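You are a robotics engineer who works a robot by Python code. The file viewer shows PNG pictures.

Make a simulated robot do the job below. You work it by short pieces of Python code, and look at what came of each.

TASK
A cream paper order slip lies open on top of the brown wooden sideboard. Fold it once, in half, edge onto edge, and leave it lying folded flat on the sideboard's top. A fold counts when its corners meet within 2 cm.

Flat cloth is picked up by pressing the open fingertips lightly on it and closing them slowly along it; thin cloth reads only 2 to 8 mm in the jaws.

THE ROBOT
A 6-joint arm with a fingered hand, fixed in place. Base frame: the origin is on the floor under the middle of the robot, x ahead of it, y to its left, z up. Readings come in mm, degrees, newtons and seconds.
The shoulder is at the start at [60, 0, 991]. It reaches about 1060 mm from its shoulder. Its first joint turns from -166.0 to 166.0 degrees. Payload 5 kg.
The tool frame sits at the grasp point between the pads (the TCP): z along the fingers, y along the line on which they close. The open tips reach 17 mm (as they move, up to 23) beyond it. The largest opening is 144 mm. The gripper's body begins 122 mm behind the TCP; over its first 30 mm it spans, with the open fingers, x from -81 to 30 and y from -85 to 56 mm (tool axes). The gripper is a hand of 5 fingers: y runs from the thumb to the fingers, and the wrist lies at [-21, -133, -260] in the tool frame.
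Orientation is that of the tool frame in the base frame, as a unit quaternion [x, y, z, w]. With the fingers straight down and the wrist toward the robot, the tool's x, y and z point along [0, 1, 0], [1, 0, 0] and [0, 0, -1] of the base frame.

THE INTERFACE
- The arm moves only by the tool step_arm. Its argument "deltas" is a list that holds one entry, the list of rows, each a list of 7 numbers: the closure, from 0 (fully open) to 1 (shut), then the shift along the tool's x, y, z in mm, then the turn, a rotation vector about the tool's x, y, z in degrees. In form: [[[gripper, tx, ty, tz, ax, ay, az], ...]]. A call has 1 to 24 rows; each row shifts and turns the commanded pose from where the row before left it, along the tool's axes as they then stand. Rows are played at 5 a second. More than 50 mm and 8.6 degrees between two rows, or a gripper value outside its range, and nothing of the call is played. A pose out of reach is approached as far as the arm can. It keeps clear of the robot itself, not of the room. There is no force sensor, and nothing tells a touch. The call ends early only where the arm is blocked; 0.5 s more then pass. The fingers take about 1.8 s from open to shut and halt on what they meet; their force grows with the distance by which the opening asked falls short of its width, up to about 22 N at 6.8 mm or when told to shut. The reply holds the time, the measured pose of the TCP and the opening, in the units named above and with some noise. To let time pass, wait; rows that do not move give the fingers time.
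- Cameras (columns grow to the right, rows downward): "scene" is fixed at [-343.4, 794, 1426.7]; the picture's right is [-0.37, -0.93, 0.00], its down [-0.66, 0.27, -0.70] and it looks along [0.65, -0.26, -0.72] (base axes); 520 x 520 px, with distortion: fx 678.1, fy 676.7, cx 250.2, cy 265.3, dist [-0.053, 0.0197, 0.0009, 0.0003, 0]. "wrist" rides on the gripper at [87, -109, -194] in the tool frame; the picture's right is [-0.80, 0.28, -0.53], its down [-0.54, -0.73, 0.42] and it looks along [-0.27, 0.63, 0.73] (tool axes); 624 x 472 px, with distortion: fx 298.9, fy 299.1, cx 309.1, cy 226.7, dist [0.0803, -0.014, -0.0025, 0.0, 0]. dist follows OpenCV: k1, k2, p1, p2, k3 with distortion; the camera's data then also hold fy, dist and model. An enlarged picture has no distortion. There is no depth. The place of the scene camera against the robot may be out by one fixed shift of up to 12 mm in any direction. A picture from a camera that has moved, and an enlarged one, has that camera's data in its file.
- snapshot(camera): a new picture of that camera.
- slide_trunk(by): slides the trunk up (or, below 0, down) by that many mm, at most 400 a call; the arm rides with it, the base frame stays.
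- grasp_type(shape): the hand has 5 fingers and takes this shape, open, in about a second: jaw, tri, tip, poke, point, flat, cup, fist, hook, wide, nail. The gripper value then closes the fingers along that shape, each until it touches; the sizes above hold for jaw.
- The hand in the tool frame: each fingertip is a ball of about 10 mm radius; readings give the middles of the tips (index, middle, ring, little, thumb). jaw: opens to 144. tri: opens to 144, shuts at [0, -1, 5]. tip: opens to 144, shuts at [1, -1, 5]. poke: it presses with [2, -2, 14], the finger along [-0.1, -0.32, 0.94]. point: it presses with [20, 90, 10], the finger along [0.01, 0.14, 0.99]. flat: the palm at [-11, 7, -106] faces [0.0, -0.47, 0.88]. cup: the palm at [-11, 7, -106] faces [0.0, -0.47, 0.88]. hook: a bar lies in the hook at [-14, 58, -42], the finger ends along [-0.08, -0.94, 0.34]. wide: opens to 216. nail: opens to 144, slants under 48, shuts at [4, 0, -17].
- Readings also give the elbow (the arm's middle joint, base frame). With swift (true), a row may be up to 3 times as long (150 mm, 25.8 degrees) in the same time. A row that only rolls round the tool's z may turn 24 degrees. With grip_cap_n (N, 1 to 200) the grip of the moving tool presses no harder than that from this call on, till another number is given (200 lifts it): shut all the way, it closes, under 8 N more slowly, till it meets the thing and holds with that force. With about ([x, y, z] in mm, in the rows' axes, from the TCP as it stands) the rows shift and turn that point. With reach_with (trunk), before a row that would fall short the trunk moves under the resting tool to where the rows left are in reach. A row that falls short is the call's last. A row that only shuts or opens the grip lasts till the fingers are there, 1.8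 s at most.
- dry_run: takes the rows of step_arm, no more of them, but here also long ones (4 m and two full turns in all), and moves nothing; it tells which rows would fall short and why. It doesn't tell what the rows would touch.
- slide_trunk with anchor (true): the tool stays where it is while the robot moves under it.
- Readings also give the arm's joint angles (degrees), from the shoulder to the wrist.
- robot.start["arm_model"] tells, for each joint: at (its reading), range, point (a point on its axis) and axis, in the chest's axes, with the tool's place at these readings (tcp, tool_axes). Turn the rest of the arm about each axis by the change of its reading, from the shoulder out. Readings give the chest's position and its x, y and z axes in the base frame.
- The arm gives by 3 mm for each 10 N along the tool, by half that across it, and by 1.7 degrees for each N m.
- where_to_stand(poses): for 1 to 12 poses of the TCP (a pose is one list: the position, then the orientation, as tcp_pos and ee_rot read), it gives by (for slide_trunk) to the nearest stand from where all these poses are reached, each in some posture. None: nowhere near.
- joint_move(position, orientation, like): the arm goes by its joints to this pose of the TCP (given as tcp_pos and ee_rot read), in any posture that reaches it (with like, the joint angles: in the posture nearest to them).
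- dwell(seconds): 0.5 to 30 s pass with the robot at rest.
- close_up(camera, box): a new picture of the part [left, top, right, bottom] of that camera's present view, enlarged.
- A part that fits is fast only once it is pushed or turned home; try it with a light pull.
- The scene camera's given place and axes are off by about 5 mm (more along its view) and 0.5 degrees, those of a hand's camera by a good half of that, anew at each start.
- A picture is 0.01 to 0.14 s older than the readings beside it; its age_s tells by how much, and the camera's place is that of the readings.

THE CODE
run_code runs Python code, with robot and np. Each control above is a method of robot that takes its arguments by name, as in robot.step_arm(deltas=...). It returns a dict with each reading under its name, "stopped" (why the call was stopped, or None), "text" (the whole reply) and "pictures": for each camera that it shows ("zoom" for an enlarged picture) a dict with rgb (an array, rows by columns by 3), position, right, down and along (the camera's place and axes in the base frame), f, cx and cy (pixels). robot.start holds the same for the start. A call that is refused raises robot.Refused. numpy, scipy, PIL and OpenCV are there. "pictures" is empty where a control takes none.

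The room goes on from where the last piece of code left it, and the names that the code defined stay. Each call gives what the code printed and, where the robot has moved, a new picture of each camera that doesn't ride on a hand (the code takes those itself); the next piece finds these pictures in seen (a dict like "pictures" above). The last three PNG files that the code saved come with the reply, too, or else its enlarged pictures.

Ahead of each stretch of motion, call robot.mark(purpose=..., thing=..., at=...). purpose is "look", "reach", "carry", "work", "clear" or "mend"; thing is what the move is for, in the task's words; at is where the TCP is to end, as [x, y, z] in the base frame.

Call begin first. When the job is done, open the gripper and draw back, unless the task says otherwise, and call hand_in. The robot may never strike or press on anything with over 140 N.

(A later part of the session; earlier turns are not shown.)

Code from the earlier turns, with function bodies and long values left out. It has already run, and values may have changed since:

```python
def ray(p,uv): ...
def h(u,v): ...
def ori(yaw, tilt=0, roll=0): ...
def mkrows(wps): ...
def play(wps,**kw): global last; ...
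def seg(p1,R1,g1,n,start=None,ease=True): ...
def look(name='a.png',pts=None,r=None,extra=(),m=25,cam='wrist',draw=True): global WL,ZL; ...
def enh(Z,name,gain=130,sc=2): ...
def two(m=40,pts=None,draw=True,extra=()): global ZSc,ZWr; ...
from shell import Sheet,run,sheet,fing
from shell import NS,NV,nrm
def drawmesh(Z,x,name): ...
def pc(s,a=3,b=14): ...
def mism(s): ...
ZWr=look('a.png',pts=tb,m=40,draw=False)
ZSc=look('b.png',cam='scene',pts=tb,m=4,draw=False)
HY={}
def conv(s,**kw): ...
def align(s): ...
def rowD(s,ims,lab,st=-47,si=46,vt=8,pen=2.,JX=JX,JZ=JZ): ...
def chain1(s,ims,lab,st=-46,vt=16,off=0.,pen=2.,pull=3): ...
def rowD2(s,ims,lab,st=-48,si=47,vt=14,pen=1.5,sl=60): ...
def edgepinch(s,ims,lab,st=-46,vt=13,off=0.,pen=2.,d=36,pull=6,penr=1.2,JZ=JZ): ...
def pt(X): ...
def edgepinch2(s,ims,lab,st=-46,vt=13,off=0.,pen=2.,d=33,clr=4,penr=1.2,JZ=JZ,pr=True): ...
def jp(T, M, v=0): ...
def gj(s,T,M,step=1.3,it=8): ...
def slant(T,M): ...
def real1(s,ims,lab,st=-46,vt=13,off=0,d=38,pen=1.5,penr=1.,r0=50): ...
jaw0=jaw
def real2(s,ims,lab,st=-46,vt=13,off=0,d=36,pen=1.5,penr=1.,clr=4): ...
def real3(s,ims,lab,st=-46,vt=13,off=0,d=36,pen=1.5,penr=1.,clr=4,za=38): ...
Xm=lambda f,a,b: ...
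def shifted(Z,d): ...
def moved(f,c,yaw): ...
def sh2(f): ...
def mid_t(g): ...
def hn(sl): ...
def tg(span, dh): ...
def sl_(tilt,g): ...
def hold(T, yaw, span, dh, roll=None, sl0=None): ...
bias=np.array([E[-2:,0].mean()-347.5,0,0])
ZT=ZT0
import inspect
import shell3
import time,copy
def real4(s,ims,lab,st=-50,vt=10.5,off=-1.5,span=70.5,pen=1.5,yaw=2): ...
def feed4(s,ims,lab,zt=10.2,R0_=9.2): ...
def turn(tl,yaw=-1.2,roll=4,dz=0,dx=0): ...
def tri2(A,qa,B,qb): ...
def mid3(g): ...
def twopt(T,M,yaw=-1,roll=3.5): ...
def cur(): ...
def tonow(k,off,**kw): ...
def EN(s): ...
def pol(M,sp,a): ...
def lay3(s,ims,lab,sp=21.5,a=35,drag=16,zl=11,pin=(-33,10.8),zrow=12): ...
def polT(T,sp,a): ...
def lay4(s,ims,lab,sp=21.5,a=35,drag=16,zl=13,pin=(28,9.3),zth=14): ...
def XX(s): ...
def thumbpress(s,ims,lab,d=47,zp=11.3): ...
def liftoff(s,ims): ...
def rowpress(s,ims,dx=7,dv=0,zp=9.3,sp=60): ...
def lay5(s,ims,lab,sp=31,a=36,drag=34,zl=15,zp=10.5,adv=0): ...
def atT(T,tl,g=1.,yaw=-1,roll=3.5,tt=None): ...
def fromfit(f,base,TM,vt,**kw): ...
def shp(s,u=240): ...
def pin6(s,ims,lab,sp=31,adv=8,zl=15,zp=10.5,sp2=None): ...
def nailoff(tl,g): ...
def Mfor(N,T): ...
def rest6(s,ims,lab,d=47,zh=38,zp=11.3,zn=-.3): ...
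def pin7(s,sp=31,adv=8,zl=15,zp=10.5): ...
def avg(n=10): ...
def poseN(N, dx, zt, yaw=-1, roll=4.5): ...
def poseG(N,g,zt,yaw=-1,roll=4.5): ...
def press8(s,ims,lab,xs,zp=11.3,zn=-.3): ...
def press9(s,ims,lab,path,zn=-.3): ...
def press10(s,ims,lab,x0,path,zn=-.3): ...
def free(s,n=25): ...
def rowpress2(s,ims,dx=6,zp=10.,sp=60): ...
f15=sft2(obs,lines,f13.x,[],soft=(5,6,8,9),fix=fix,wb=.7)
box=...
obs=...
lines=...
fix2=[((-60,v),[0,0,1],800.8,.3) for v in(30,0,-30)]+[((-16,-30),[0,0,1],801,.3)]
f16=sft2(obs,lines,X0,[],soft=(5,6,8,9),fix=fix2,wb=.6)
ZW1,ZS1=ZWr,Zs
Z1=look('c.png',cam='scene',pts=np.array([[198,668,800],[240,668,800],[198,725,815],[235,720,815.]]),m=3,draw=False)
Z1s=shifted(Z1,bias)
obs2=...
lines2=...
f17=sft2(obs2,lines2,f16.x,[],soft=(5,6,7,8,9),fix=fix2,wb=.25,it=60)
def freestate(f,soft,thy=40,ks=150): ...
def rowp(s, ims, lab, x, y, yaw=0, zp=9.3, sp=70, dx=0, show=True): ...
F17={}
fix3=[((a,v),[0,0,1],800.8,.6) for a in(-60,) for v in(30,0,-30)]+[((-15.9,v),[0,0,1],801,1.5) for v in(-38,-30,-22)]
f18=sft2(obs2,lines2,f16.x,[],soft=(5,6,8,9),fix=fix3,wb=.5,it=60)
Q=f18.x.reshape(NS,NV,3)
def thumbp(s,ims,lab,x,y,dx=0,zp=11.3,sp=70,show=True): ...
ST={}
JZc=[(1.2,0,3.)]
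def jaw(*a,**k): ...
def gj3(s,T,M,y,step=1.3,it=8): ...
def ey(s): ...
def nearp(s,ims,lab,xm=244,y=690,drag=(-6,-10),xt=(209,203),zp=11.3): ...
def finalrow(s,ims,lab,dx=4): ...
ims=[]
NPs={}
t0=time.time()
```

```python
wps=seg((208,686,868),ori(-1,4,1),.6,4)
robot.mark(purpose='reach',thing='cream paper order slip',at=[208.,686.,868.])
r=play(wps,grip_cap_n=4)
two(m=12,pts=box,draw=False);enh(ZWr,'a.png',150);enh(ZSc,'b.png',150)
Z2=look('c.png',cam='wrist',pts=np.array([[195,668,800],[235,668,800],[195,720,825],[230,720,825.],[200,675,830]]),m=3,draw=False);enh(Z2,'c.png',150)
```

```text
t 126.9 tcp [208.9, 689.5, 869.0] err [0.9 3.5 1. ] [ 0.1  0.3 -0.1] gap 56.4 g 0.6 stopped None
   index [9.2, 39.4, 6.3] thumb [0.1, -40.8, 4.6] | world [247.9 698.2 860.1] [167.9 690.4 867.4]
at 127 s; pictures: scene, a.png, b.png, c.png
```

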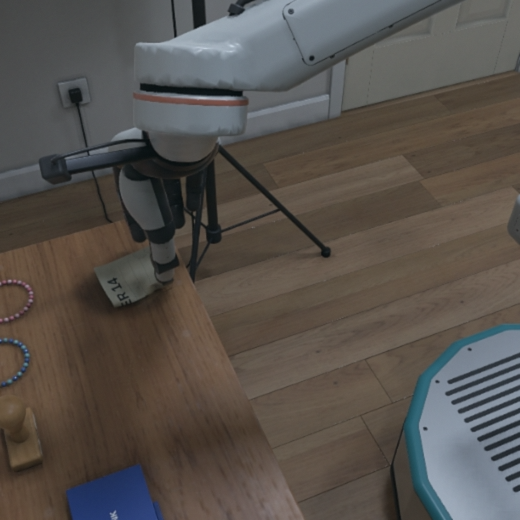

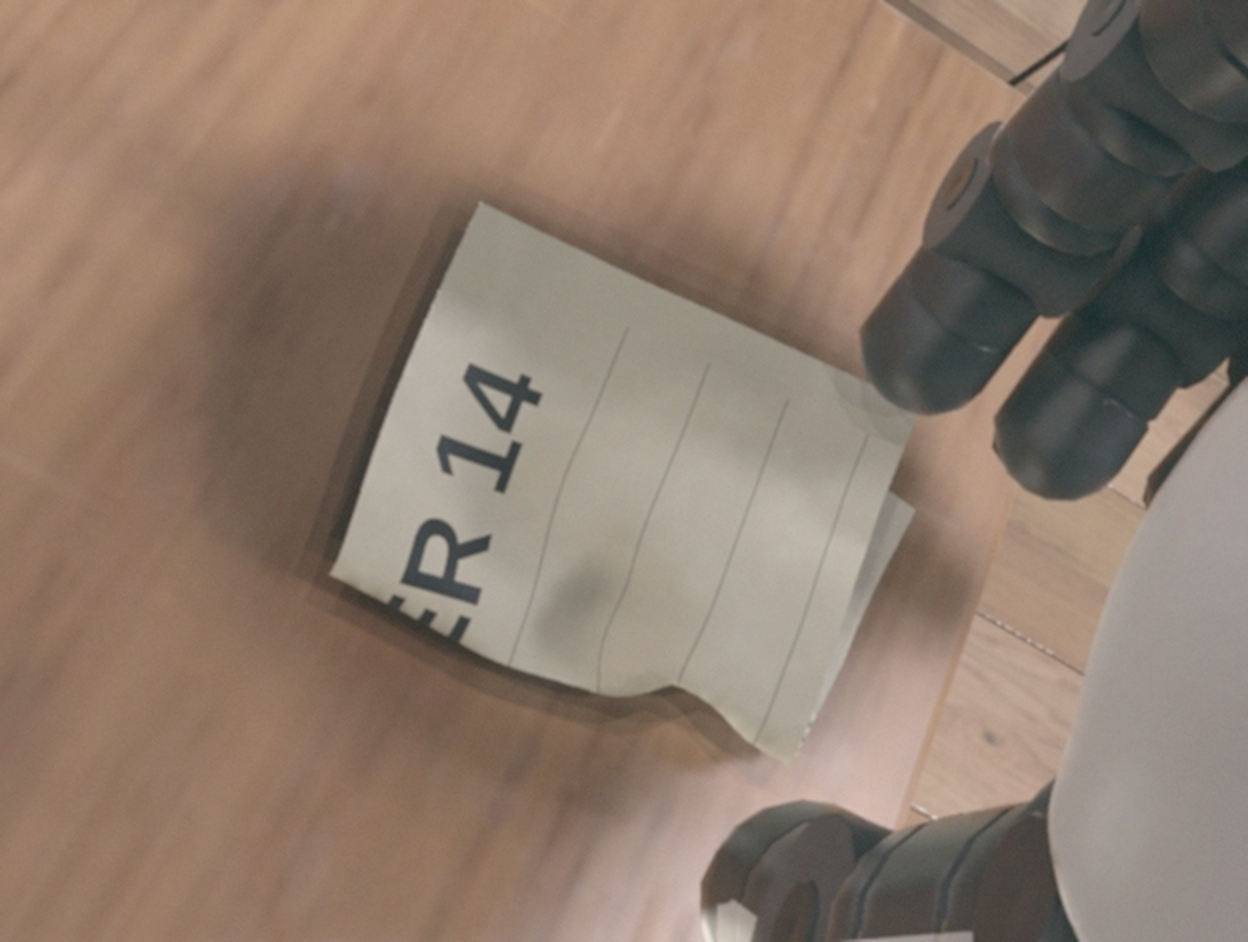

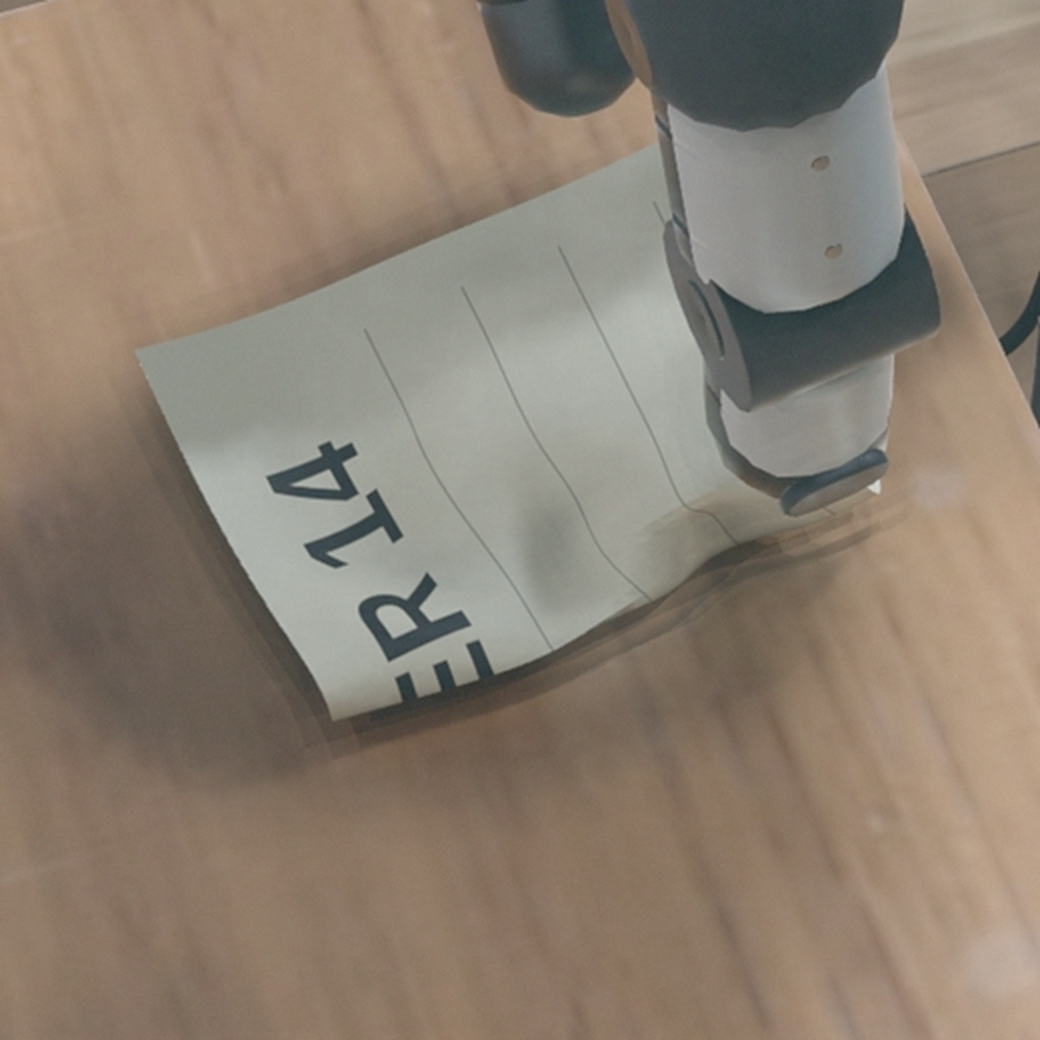

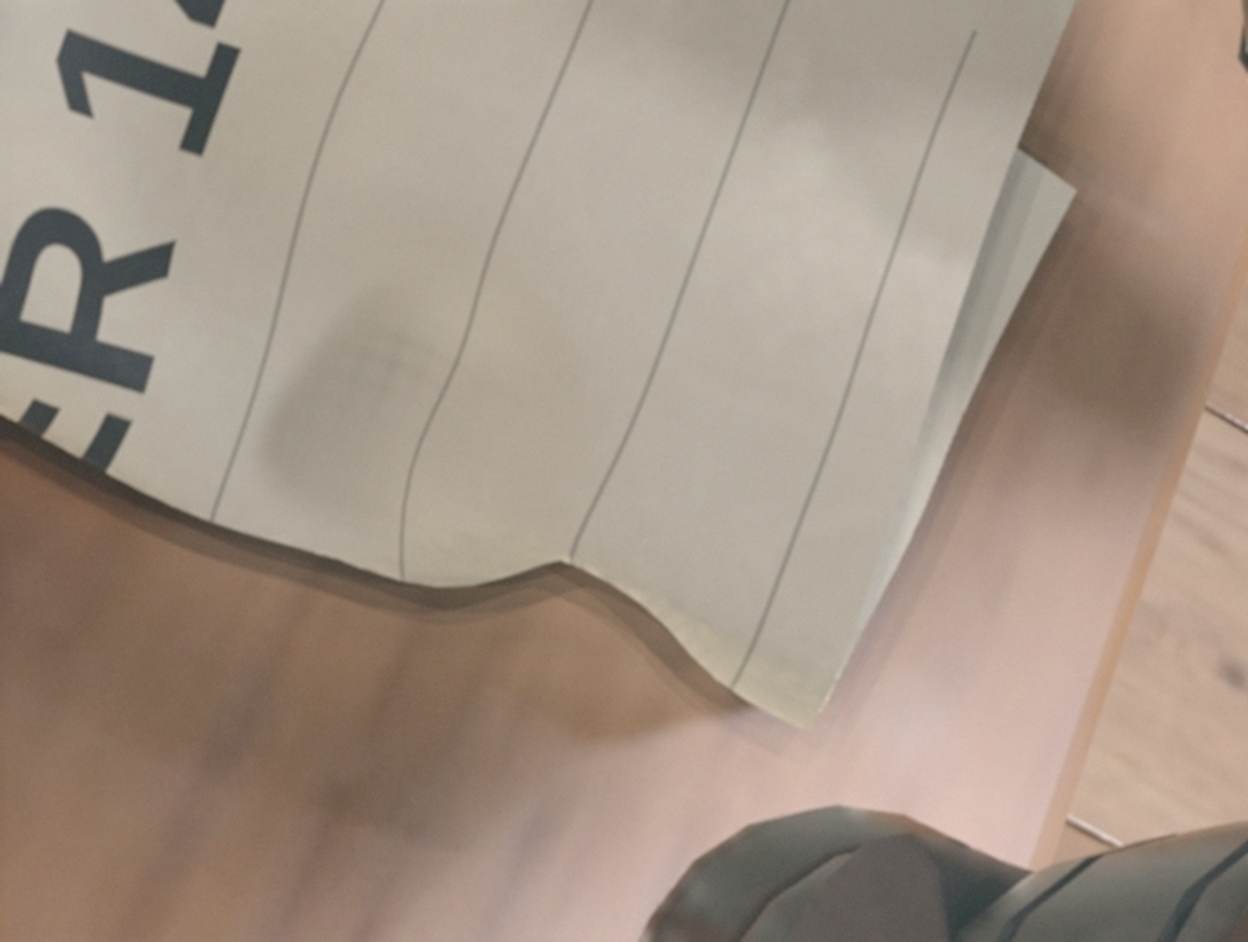

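```python
Zs=shifted(ZSc,bias)
print('ridge v-18',tri2(Z2,(571,556),Z1s,(471,362)),'tip near',tri2(Z2,(808,727),Z1s,(803,322)),tri2(Z2,(808,727),Z1s,(790,312)),tri2(Z2,(808,727),Z1s,(770,280)),'v-32',[tri2(Z2,(733,688),Z1s,q) for q in((712,352),(695,332),(680,310))],'v-4.6',tri2(Z2,(402,580),Z1s,(397,535)),'v9',tri2(Z2,(212,520),Z1s,(217,646)))
print('ends',[tri2(ZWr,a,Zs,b) for a,b in(((481,202),(135,351)),((627,328),(365,329)),((709,364),(463,286)),((788,400),(559,247)),((866,436),(654,201)))],tri2(Z2,(1076,189),ZS1,(814,255)))
obs3=[o for o in obs2 if o[2] not in((7.9,-18.3),)]+[(Zs,(463,286),(56,-4.6)),(Zs,(559,247),(56,-18.3)),(Z2,(975,31),(56,-32)),(Z2,(1076,189),(-63.5,-38.1)),(ZWr,(481,202),(63.5,38.1))]
lines3=lines2+[(Z2,q,-32) for q in[(912,200),(850,380),(790,548),(750,652),(733,688)]]+[(Z2,q,-18.3) for q in[(787,0),(715,200),(650,380),(605,485),(571,556)]]+[(Z2,q,-4.6) for q in[(590,0),(500,225),(460,355),(420,445),(403,520),(402,580)]]+[(Z2,q,9.1) for q in[(382,0),(310,185),(260,380),(212,520)]]+[(Z2,q,-38.1) for q in[(1040,80),(970,280),(900,505),(850,645),(820,712),(808,727),(1010,315),(935,485)]]+[(Z1s,(471,362),-18.3)]
f19=sft2(obs3,lines3,f18.x,[],soft=(5,6,7,8,9),fix=fix2,wb=.25,it=60)
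Q=f19.x.reshape(NS,NV,3);print(Q[:,[0,1,2,3,4,5]][:,:,[0,2]].transpose(1,2,0).round(0).reshape(12,-1)-np.array([200,800]*6)[:,None]);pc(f19,3,13);drawmesh(Z1s,f19.x,'b.png');drawmesh(Z2,f19.x,'a.png')
```

```text
ridge v-18 (array([202.4, 698.6, 821.2]), np.float64(1.1)) tip near (array([201.4, 676.7, 816.8]), np.float64(1.1)) (array([200.6, 677.6, 819. ]), np.float64(1.0)) (array([198.9, 679.2, 824.1]), np.float64(1.6)) v-32 [(array([201.3, 683. , 816.7]), np.float64(0.9)), (array([200. , 684.2, 820.4]), np.float64(1.1)), (array([198.8, 685.3, 824.1]), np.float64(1.4))] v-4.6 (array([199. , 705.9, 810.9]), np.float64(1.2)) v9 (array([197.7, 718.8, 807.1]), np.float64(1.1))
ends [(array([248.3, 757.2, 828.7]), np.float64(0.9)), (array([245.9, 728.6, 823.2]), np.float64(1.3)), (array([247.3, 715. , 824.4]), np.float64(1.5)), (array([248.7, 701.5, 825.1]), np.float64(1.3)), (array([248.9, 688.3, 828.1]), np.float64(1.7))] (array([255.2, 666.7, 803.7]), np.float64(1.3))
rms 0.55
[[55. 48. 39. 31. 23. 15.  8.  6.  9.  6. 13. 20. 28. 36. 44. 51. 58.]
 [ 4. -1.  3.  2.  1.  0.  1.  8. 15. 22. 27. 23. 23. 24. 25. 26. 30.]
 [56. 48. 40. 32. 24. 16.  8.  3.  5.  5. 12. 20. 28. 35. 43. 51. 59.]
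 [ 2.  1.  1.  1.  0. -1.  0.  6. 13. 21. 24. 22. 23. 23. 24. 24. 27.]
 [57. 49. 41. 33. 25. 17.  9.  3.  0.  6. 11. 19. 27. 35. 43. 51. 59.]
 [ 0.  0.  1.  2.  0. -1. -1.  4. 12. 17. 22. 23. 23. 23. 22. 23. 25.]
 [57. 49. 41. 34. 26. 18. 10.  3.  0.  8. 12. 19. 27. 35. 43. 50. 58.]
 [ 0.  0.  2.  2.  1.  0. -1.  3. 10. 12. 17. 22. 23. 23. 22. 22. 24.]
 [58. 50. 42. 34. 27. 19. 11.  3.  0.  7. 14. 20. 26. 34. 42. 50. 58.]
 [ 0.  1.  2.  3.  2.  0.  0.  2.  9.  9. 12. 17. 22. 22. 21. 22. 23.]
 [59. 51. 43. 35. 27. 20. 12.  4. -1.  7. 14. 20. 26. 34. 42. 50. 57.]
 [ 0.  2.  3.  4.  3.  1.  0.  1.  7.  7. 10. 14. 19. 21. 21. 21. 22.]]
[[ -4.   7.  15.  46.  32. -14.  77.  43. -29.   1.]
 [ -9.   3.   5.  26.  42.  97. -27.  21.   2.   9.]
 [ -8.  -4.   1.  14.  28. 132.  25.  -9. -11.  30.]
 [ -5.  -7.   0.   3.   2. 115.  64. -14.  -5.  24.]
 [ -5.  -4.  -3.  -1. -24. 123.  75.  -1.  17.  -6.]]
at 127 s; pictures: b.png, a.png
```

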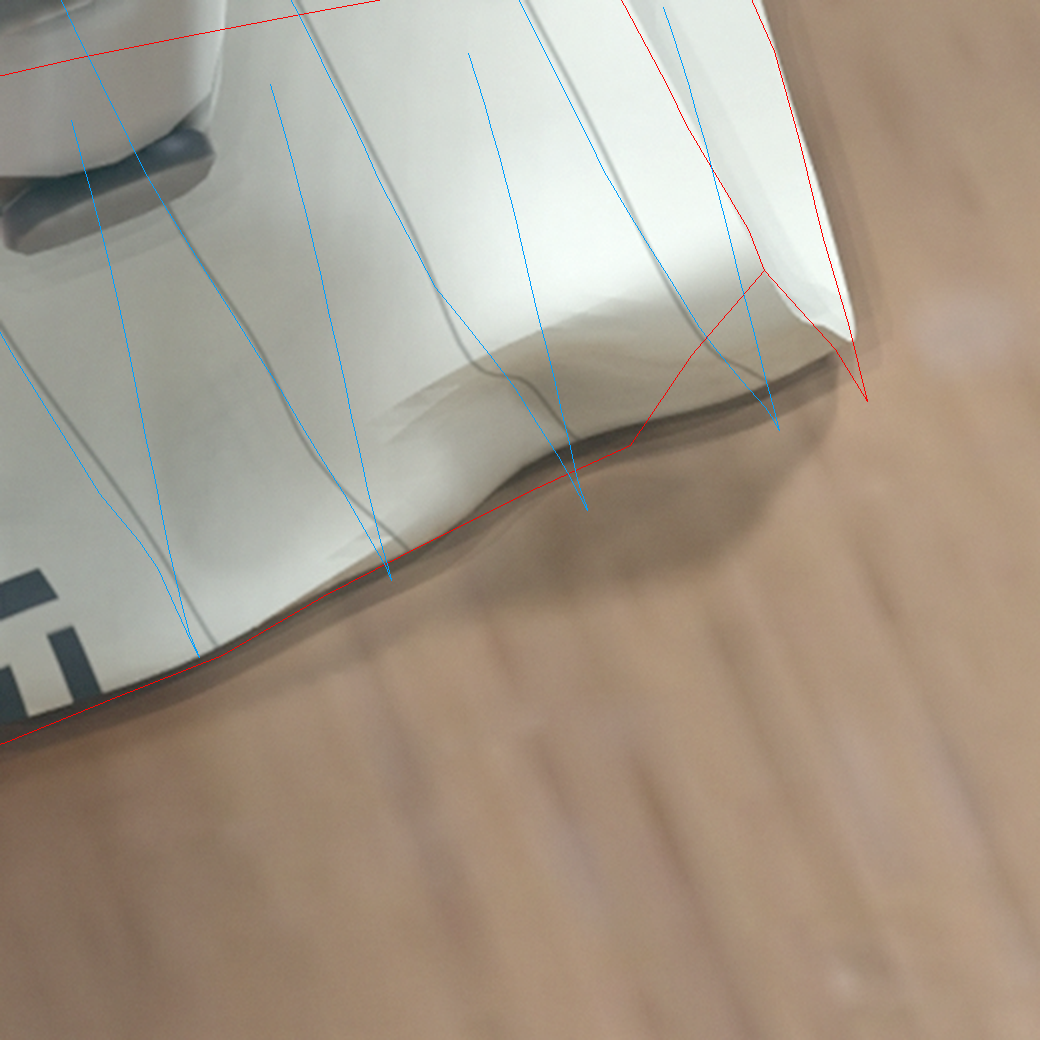

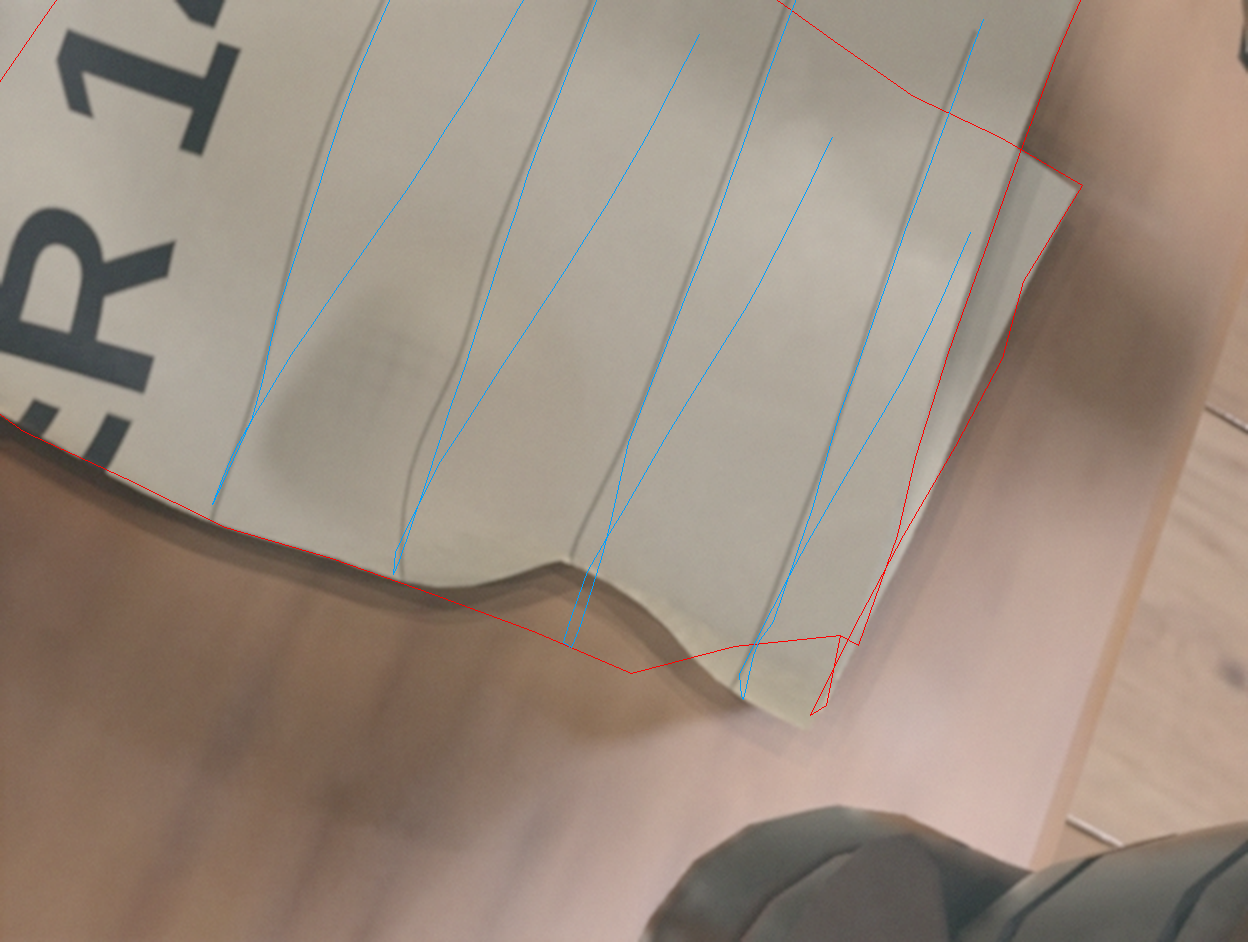

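```python
from scipy.optimize import least_squares
kn=[(ZWr,(481,202),(252.3,757,824.8)),(Z2,(1076,189),(257.7,666,801.3)),(ZWr,(330,572),(199.4,747.3,804.4)),(Z2,(212,520),(199.6,718.6,804.9))]
def res(d):
    o=[]
    for Z,q,X in kn:
        a,b=ray(shifted(Z,d),h(*q));b=b/np.linalg.norm(b);e=np.array(X)-a;o+=list(e-(e@b)*b)
    return o+list(.15*d)
dW=least_squares(res,np.zeros(3)).x;print(dW,np.round(res(dW),1))
Z2c,ZWc=shifted(Z2,dW),shifted(ZWr,dW)
rep_=lambda L:[((Z2c if o[0] is Z2 else ZWc if o[0] is ZWr else o[0]),)+tuple(o[1:]) for o in L]
obs4=rep_(obs3)+[(Z2c,(571,556),(7.9,-18.3)),(Z1s,(471,362),(7.9,-18.3)),(Z2c,(812,720),(7.9,-38.1)),(Z1s,(785,305),(7.9,-38.1)),(Z2c,(740,675),(7.9,-32)),(Z1s,(852,340),(-15.9,-38.1)),(Z1s,(767,380),(-14,-32)),(Z1s,(579,438),(-12,-18.3)),(Z1s,(510,377),(0,-18.3))]
lines4=rep_(lines3)
X0=f17.x.reshape(NS,NV,3).copy()
for j,w in((0,1),(1,1),(2,1),(3,.7),(4,.3)):
    for i,(x,z) in{5:(220,805),6:(213,801),7:(207,805),8:(204,811),9:(203.5,818),10:(211,820),11:(219,822)}.items():X0[i,j,[0,2]]=(1-w)*X0[i,j,[0,2]]+w*np.array([x,z])
f20=sft2(obs4,lines4,X0.reshape(-1,3),[],soft=(5,6,8,9),fix=fix2,wb=.3,it=60)
Q=f20.x.reshape(NS,NV,3);print(Q[:,[0,1,2,3,4,5]][:,:,[0,2]].transpose(1,2,0).round(0).reshape(12,-1)-np.array([200,800]*6)[:,None]);print(f20.creases()[4:12].round().T);drawmesh(Z1s,f20.x,'b.png');drawmesh(Z2c,f20.x,'a.png')
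```

```text
[ 1.2 -0.3  0.8] [ 0.2 -0.1  0.1  0.1  0.1 -0.  -0.2 -0.2 -0.  -0.1  0.1 -0.   0.2 -0.   0.1]
rms 0.45
[[56. 48. 40. 32. 24. 17.  8.  5. -1.  2. 11. 19. 27. 35. 43. 51. 59.]
 [ 3.  3.  3.  3.  4.  8.  6. 13. 14. 21. 22. 25. 24. 25. 26. 27. 30.]
 [57. 49. 41. 33. 25. 17. 10.  9.  4.  3. 11. 19. 27. 35. 43. 51. 58.]
 [ 1.  1.  2.  2.  3.  5.  3. 11. 15. 22. 22. 22. 23. 23. 25. 26. 28.]
 [57. 49. 42. 34. 26. 18. 11. 10.  9.  3. 11. 19. 27. 35. 42. 50. 58.]
 [ 0.  1.  1.  2.  3.  4.  1.  8. 15. 21. 24. 23. 22. 22. 23. 24. 25.]
 [58. 50. 42. 34. 27. 19. 12.  6.  4.  3. 11. 18. 26. 34. 42. 50. 58.]
 [ 0.  1.  1.  2.  3.  4.  0.  5. 12. 19. 22. 24. 23. 22. 22. 23. 25.]
 [59. 51. 43. 35. 27. 19. 12.  5.  0.  5. 12. 19. 26. 34. 42. 50. 57.]
 [ 0.  1.  2.  2.  3.  3.  0.  3.  9. 14. 18. 21. 24. 23. 22. 22. 24.]
 [60. 52. 44. 36. 28. 20. 13.  5. -1.  7. 13. 20. 26. 33. 41. 49. 57.]
 [ 1.  1.  2.  2.  2.  3.  0.  2.  7.  9. 13. 17. 22. 23. 22. 21. 24.]]
[[  4. -27.  95. -47.  58.  53.  -1.  19.]
 [  4. -38.  95.  -4.  58. 111.  -1.   3.]
 [  3. -38.  66.  -4.   8. 111.  -2.   3.]
 [  3. -31.  66.  23.   8.  23.  -2.  -3.]
 [  1. -31.  40.  23. 127.  23.   5.  -3.]
 [  1. -21.  40.  16. 127.  34.   5.  -1.]
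 [ -0. -21.  27.  16. 103.  34. -15.  -1.]
 [ -0. -13.  27.  -0. 103.  71. -15.  -4.]
 [ -0. -13.  26.  -0.  89.  71.  -1.  -4.]
 [ -0.  -5.  26. -12.  89.  77.  -1.   8.]]
at 127 s; pictures: b.png, a.png
```

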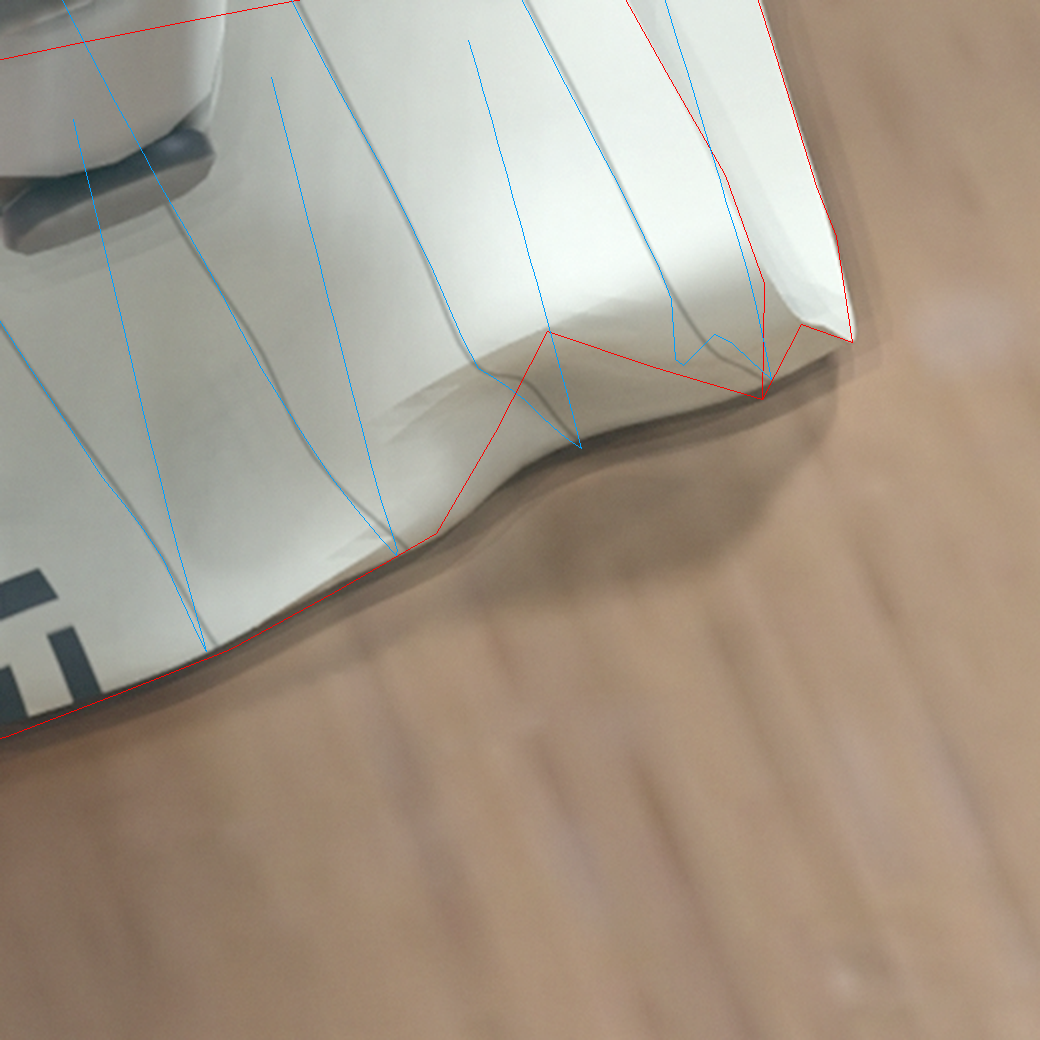

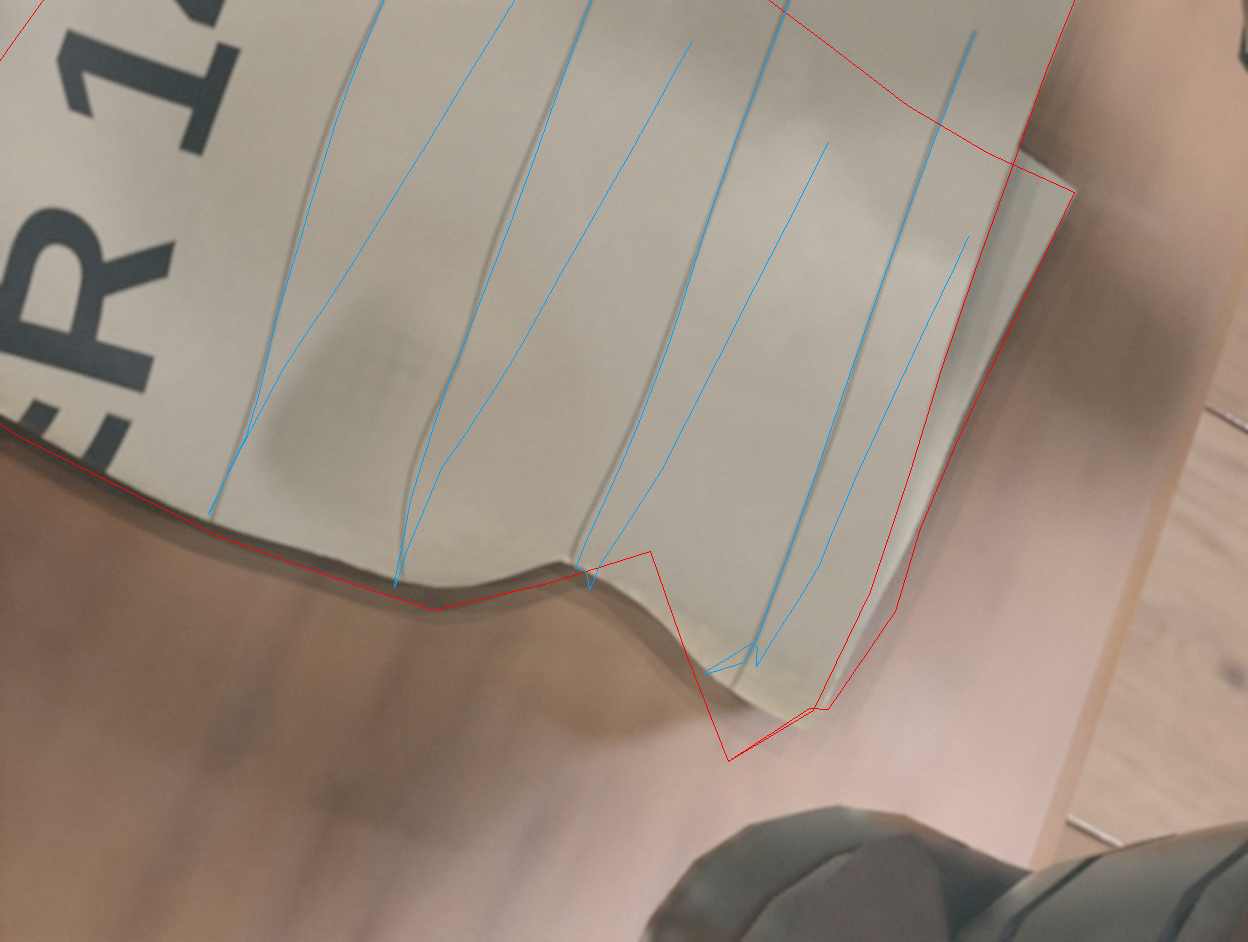

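```python
def freestate2(f,soft,thy=40,ks=150,keep=1.):
    s=conv(HY['e'],thy=thy,ks=ks);s.soft=soft;s.x=f.x-[0,0,ZT];s.x[:,2]=np.maximum(s.x[:,2],.6);s.th0=f.th0.copy();s.th0=s.ang(s.x);s.ue=1e4;s.F=None;s.v=0*s.x
    mm=s.m[s.H[:,:2],0];ms=mm.mean(1);k=(ms<-26)|(ms>12);s.th0[k]*=.5
    cr=(np.abs(mm[:,0]-mm[:,1])<.1)&((np.abs(ms+15.9)<.1)|(np.abs(ms)<.1)|(np.abs(ms-7.9)<.1));s.th0[~cr&~k]*=keep
    ty=s.thy0.copy();s.thy0=ty*9;free(s,6);s.thy0=ty;return s
ims=[];t0=time.time()
for nm,keep in(('k1',1.),('k.5',.5)):
    ST[nm]=s0=freestate2(f20,.6,keep=keep);print(nm,mism(s0),EN(s0),ey(s0));ims.append(s0.draw(nm))
    s=copy.deepcopy(s0);rowp(s,ims,nm+' row',204,724,dx=0,sp=66);print('y',ey(s))
    s=copy.deepcopy(s0);nearp(s,ims,nm,drag=(-2,-8),xt=(207,204));finalrow(s,ims,nm)
print(time.time()-t0);sheet([i for k,i in enumerate(ims) if k%8 not in(3,6)],'a.png',6)
```

```text
k1 [32.2 28.8 32.2] [-5.5  0.7  9.7] [16.6 15.8]
[[-24.  73.  -9. 111.  40. -13.  41.]
 [-25.  28.  29.   8.  23.  -1.  -1.]
 [-13.  24.  24. 157.  34.   2.  -1.]
 [ -5.  11.   8. 155.  42.  -8.  -2.]
 [ -0.  10.  -4. 146.  43.  -5.   4.]]
k1 row free [11.2 13.9 27.5] [  6.6  -2.9 -10.6]
y [-4.9 -7.6]
k1 pin [-9.4 -2.1  4.9] y [13.9 13.1] crest [[209.0, 23.0], [216.0, 20.0]]
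thumb [-7.5 -3.6  3.7] y [13.5 12.4] fold [199. 204. 197. 195.]
[[-18. 111. -90. 151.  43.  -0.  10.]
 [-25.  64.  95.   2.  23. -56.  -1.]
 [-13.  23.  85. 119.  34.   2.  -1.]
 [ -5.  11.  62.  85.  51.  -8.  -2.]
 [ -0.  10.  45.  56.  63.  -1.   4.]]
free [16.9 26.6 24.4] [-8.3 -3.2  5.9] [12.7 11.8]
[[-18. 101. -90. 162.  31.  -0.  10.]
 [-25.  33. 104.   2.  23. -56.  -1.]
 [-13.   4.  83. 125.   5.   2.  -1.]
 [ -5.  11.  29. 132.  28.   2.  18.]
 [ -0.  10.  27. 135.  63. -35.   7.]]
k1 free [19.3 27.8 22.9] [-6.7 -0.2 10.7]
y [15.5 13.4]
k.5 [44.3 41.5 46.7] [ 0.6  4.2 11.4] [12.4 12. ]
[[-14.  50. -35.  41. 158.  -0.  10.]
 [-12.  31.  15.   8.  23.  -1.  -1.]
 [ -6.  25.  12. 157.  20.   2.  -1.]
 [ -2.  11.   4. 155.  17.  -8.  -2.]
 [ -0.  10.  -2. 155. -19.  -1.   4.]]
k.5 row free [26.6 29.6 30.7] [9.4 5.9 4.8]
y [-0.6 -0.8]
k.5 pin [-15.4  -6.7  -0. ] y [25.1 12.3] crest [[202.0, 23.0], [210.0, 20.0]]
thumb [-3.1 -5.3 -0.2] y [23.4 13.7] fold [192. 194. 193. 193.]
[[-14.  96.  -3.  84. 122.  -3.  18.]
 [-12.  95.  15. -62.  23. -74.  -1.]
 [ -6.  27.  45. 123.  32.   2.  -1.]
 [ -2.  11.  44. 103.  45.  -8.  -2.]
 [ -0.  10.   2. 111.  50.  -1.   4.]]
free [30.7 38.4 35.7] [ 1.3 -2.   9.7] [18.9 12.8]
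[[-10.  58.  -3.  65. 154. -21.  18.]
 [-12.  65.  15. -95. -49. -81.  -1.]
 [ -6.  26.  25. 147.  32.   2.  -1.]
 [ -2.  11.  13. 123. 103. -15.  -2.]
 [ -0.  10.   2.  94. 145.  -8.   4.]]
k.5 free [50.9 85.6 66.9] [43.5 38.8 52.9]
y [  1.8 -11.7]
51.80381178855896
at 127 s; pictures: a.png
```

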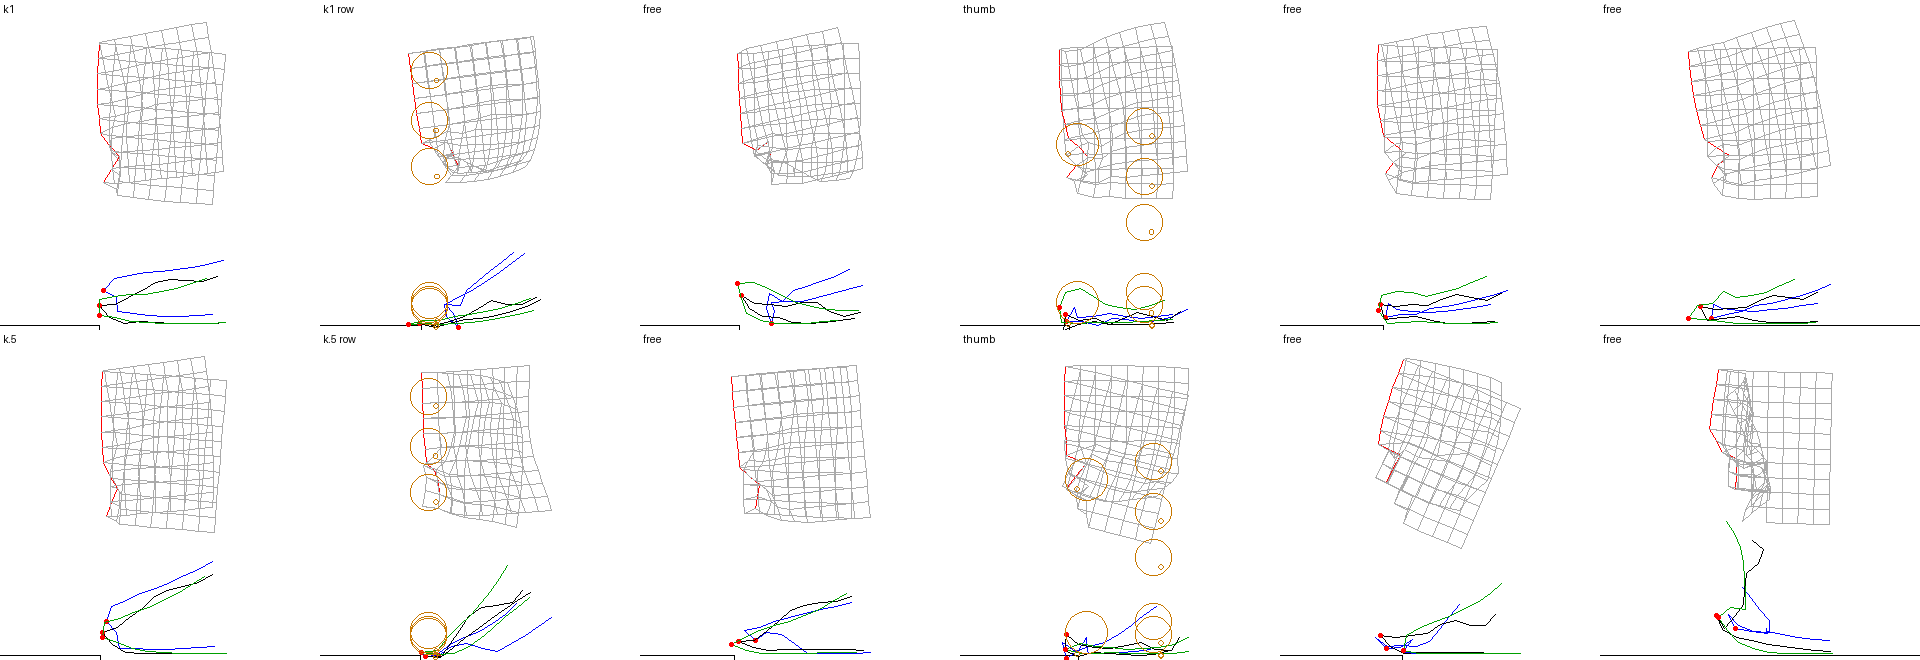

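```python
src=inspect.getsource(shell3)
src=src.replace("thy=s.thy0*(1-s.soft*np.clip(np.abs(s.th0)/1.5,0,1))","s.acc=np.maximum(s.acc,np.abs(s.th0));thy=s.thy0*(1-s.soft*np.clip(s.acc/getattr(s,'a0',1.),0,1))")
open('shell4.py','w').write(src)
import importlib,sys
sys.path.insert(0,'.');import shell4;importlib.reload(shell4)
def lineidx(s,i):
    m=s.m[s.H[:,:2]];k=np.nonzero((np.abs(m[:,0,0]-m[:,1,0])<.1)&(s.H[:,0]//NV==i))[0];return k[np.argsort(m[k,:,1].mean(1))]
def pre(diag,soft=.72,thy=36,ks=60,mut=.5,mup=.4,a0=.9):
    s=shell4.Sheet(thy=thy,diag=diag,ks=ks,mut=mut,mup=mup,soft=soft);s.a0=a0
    s.setline(5,[-33,-28,-24,-18,-14,-8,-6,-4,0,0]);s.setline(6,[95,92,85,75,62,50,35,25,20,20]);s.setline(7,[-8]*10)
    s.setline(8,[0,0,0,0,8,20,35,50,58,62]);s.setline(9,[92,90,88,85,82,80,75,70,66,62])
    s.x=f15.x-[0,0,ZT];s.x[:,2]=np.maximum(s.x[:,2],.6);s.ue=1e4;s.vt=725;s.F=None;s.v=0*s.x;s.TM=np.array([[209.9,32.6],[257,10.6]]);s.acc=np.abs(s.th0)
    ty=s.thy0.copy();s.thy0=ty*9
    for _ in range(12):s.step(jaw(*jp(*s.TM,725),mu=s.muf),8);s.v=0*s.x
    s.thy0=ty;s.P=jp(*s.TM,725);return s
JZc[0]=(1.2,0,3.);ims=[];RP={};t0=time.time()
for diag,ks in(('alt',60),('uni',60),('alt',10)):
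    s=pre(diag,ks=ks);ims.append(s.draw(diag+' pre'));print(diag,ks,EN(s),ey(s),XX(s)[9,[0,5,10]][:,[0,2]].round().tolist())
    press9(s,ims,diag,[(210,29,0),(211,21,0),(212,12,1)]);A=s.TM.copy();gj(s,A[0]+[0,10],A[1]+[0,10]);gj(s,A[0]+[0,45],A[1]+[0,45],step=2.5);free(s,14);ims.append(s.draw('free'));print('free',mism(s),EN(s),ey(s));RP[diag,ks]=s
print(time.time()-t0);sheet(ims,'a.png',3)
```

```text
alt 60 [-1.1  5.  11. ] [10.4 11. ] [[206.0, 25.0], [204.0, 21.0], [202.0, 17.0]]
alt thumb [-1.   5.3 10.9] fold [195. 198. 199. 202.]
[[-33.  61.  -8. 148. -10.   0.   0.]
 [-18.  47.  -8. 153. -15.   0.   0.]
 [ -8.  30.  -8. 159.   7.   0.   0.]
 [ -4.  25.  -8. 148.  68.   0.  -2.]
 [  0.  20.  -8. 127.  84.  -1. -32.]]
free [ 3.6  7.2 17. ] [-1.2  1.8  5.5] [3.4 3.8]
uni 60 [-1.   5.2 10.8] [10.3 10.9] [[206.0, 25.0], [204.0, 21.0], [203.0, 17.0]]
uni thumb [-0.5  5.3 10.8] fold [196. 198. 199. 202.]
[[-33.  60.  -8. 141. -15.   0.   0.]
 [-18.  38.  -8. 146. -10.   0.   0.]
 [ -8.  25.  -8. 152.  -5.   0.   0.]
 [ -4.  25.  -8. 142.  49.   0.   0.]
 [  0.  20.  -8. 125.  77.   0.   0.]]
free [20.  18.9 20.8] [-1.4  0.2  1.6] [2.2 2.6]
alt 10 [-1.1  4.9 11.1] [10.4 11. ] [[206.0, 26.0], [204.0, 21.0], [202.0, 17.0]]
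alt thumb [-1.2  5.3 10.6] fold [195. 198. 199. 202.]
[[-33.  67.  -8. 123.  25.   0.   0.]
 [-18.  53.  -8. 136.   5.   0.   0.]
 [ -8.  33.  -8. 161.   0.   0.   0.]
 [ -4.  25.  -8. 162.  56.   0.  -3.]
 [  0.  20.  -8. 129.  85.   0. -22.]]
free [ 4.1  8.8 17.1] [-0.3  3.1  7.5] [3.9 4.3]
26.512518644332886
at 127 s; pictures: a.png
```

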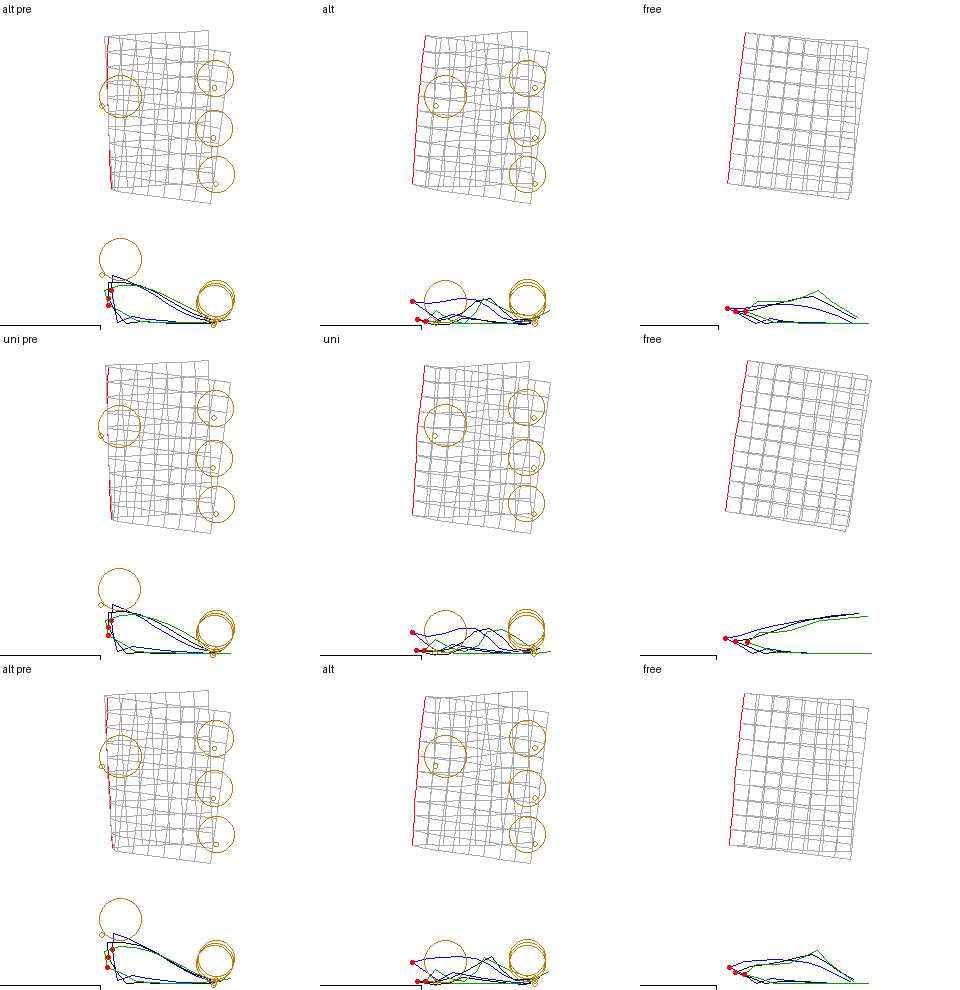

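```python
def st4(f,keep=1.,soft=.7,thy=36,ks=60,mut=.5):
    s=shell4.Sheet(thy=thy,ks=ks,mut=mut,soft=soft);s.a0=.9;s.x=f.x-[0,0,ZT];s.x[:,2]=np.maximum(s.x[:,2],.6);s.th0=f.th0.copy();s.th0=s.ang(s.x);s.ue=1e4;s.F=None;s.v=0*s.x
    mm=s.m[s.H[:,:2],0];ms=mm.mean(1);k=(ms<-26)|(ms>12);s.th0[k]*=.5
    cr=np.zeros(len(ms),bool)
    for i in(6,8,9):cr[lineidx(s,i)]=True
    s.th0[~cr&~k]*=keep;s.acc=np.abs(s.th0);s.acc[lineidx(s,9)]=1.5;s.acc[lineidx(s,6)[:7]]=1.5
    ty=s.thy0.copy();s.thy0=ty*9;free(s,6);s.thy0=ty;return s
def rowonly(N,y,tl,g,JZ,mu,mun=.5):
    # nail of the index at N; the thumb is where the hand puts it
    o=nailoff(tl,g);M=np.array(N)-o;F=jaw0(0,y,0,tl,g,JZ=JZ);c=F[2][0]
    return jaw0(M[0]-c[0],y,M[1]-c[2],tl,g,mu=mu,mun=mun,JZ=JZ)
def gr(s,A,B,JZ,step=1.2,**k):
    A=np.array(A,float);B=np.array(B,float);n=int(max(np.abs(B-A)[:3].max(),abs(B[3]-A[3])*.8)/step)+2
    for i in range(1,n+1):C=A+(B-A)*i/n;s.step(rowonly(C[:2],C[2],C[3],C[4],JZ,s.muf,**k),8)
def inside(s,ims,lab,y=685,tl=45,tl2=12,g=.2,xn=216,JZ=(0,.3,6.5)):
    s.F=None;P=[(268,3.5,y,tl,g),(240,3.5,y,tl,g),(xn,3.5,y,tl,g),(xn,0,y,tl,g),(xn,0,y,tl2,g),(xn,0,y,tl,g),(xn+3,4,y,tl,g),(275,4,y,tl,g)]
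    for k in range(len(P)-1):
        gr(s,P[k],P[k+1],JZ)
        if k in(1,3):ims.append(s.draw(lab+' %d'%k));print(lab,k,'s0 x',XX(s)[8,:6,0].round(),'end',XX(s)[0,[0,10],:2].round().tolist())
    free(s,14);ims.append(s.draw('out'));print('out',mism(s),EN(s),ey(s));print(s.creases()[5:11,:7].round().T)
ims=[];t0=time.time();IN={}
for keep in(1.,.6):
    s=ST[keep]=st4(f20,keep);print(keep,mism(s),XX(s)[8,:6,0].round());ims.append(s.draw('start'));s=IN[keep]=copy.deepcopy(s);inside(s,ims,str(keep))
print(time.time()-t0);sheet(ims,'a.png',4)
for x,tl in((230,45),(175,45),(175,55),(230,55),(230,35)):
    for ro in(-1.5,4):print(x,tl,ro,robot.dry_run(deltas=[mkrows([((x,683,865),ori(-1,tl,ro),.2)])])['text'][:60])
```

```text
1.0 [26.8 26.9 26.1] [202. 206. 211. 206. 201. 200.]
1.0 1 s0 x [171. 178. 185. 185. 185. 189.] end [[208.0, 669.0], [259.0, 724.0]]
1.0 3 s0 x [168. 174. 181. 182. 183. 187.] end [[208.0, 668.0], [259.0, 724.0]]
out [32.7 30.9 32.5] [-12.4  -7.4  -0.4] [11.1 19.4]
[[-24.  78. -47.  58.  45.  -0.]
 [-32.  78.  -4.  58. 111.  -0.]
 [-32.  49.  -4.   8. 111.  -1.]
 [-25.  49.  29.   8.  23.  -1.]
 [-25.  25.  29. 127.  23.   2.]
 [-13.  25.  24. 127.  34.   2.]
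 [-13.  11.  24. 103.  34.  -8.]]
0.6 [41.3 38.1 43.3] [203. 206. 209. 205. 201. 201.]
0.6 1 s0 x [183. 190. 197. 199. 201. 205.] end [[217.0, 666.0], [274.0, 717.0]]
0.6 3 s0 x [178. 184. 191. 193. 196. 201.] end [[217.0, 666.0], [271.0, 719.0]]
out [50.5 45.5 51.8] [-4.  -1.8  3.4] [14.4 20. ]
[[-16.  79. -28.  39.  53.  -0.]
 [-23.  79.  -3.  39.  96.  -0.]
 [-23.  51.  -2.   8.  96.  -1.]
 [-15.  51.  17.   8.  23.  -1.]
 [-15.  25.  18. 117.  23.   2.]
 [ -8.  25.  15. 117.  31.   2.]
 [ -8.  11.  15. 103.  31.  -8.]]
31.6684889793396
230 45 -1.5 every row is in reach
fingertips at the last pose, as now be
230 45 4 every row is in reach
fingertips at the last pose, as now be
175 45 -1.5 every row is in reach
fingertips at the last pose, as now be
175 45 4 every row is in reach
fingertips at the last pose, as now be
175 55 -1.5 every row is in reach
fingertips at the last pose, as now be
175 55 4 every row is in reach
fingertips at the last pose, as now be
230 55 -1.5 every row is in reach
fingertips at the last pose, as now be
230 55 4 every row is in reach
fingertips at the last pose, as now be
230 35 -1.5 every row is in reach
fingertips at the last pose, as now be
230 35 4 every row is in reach
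fingertips at the last pose, as now be
at 127 s; pictures: scene, a.png
```

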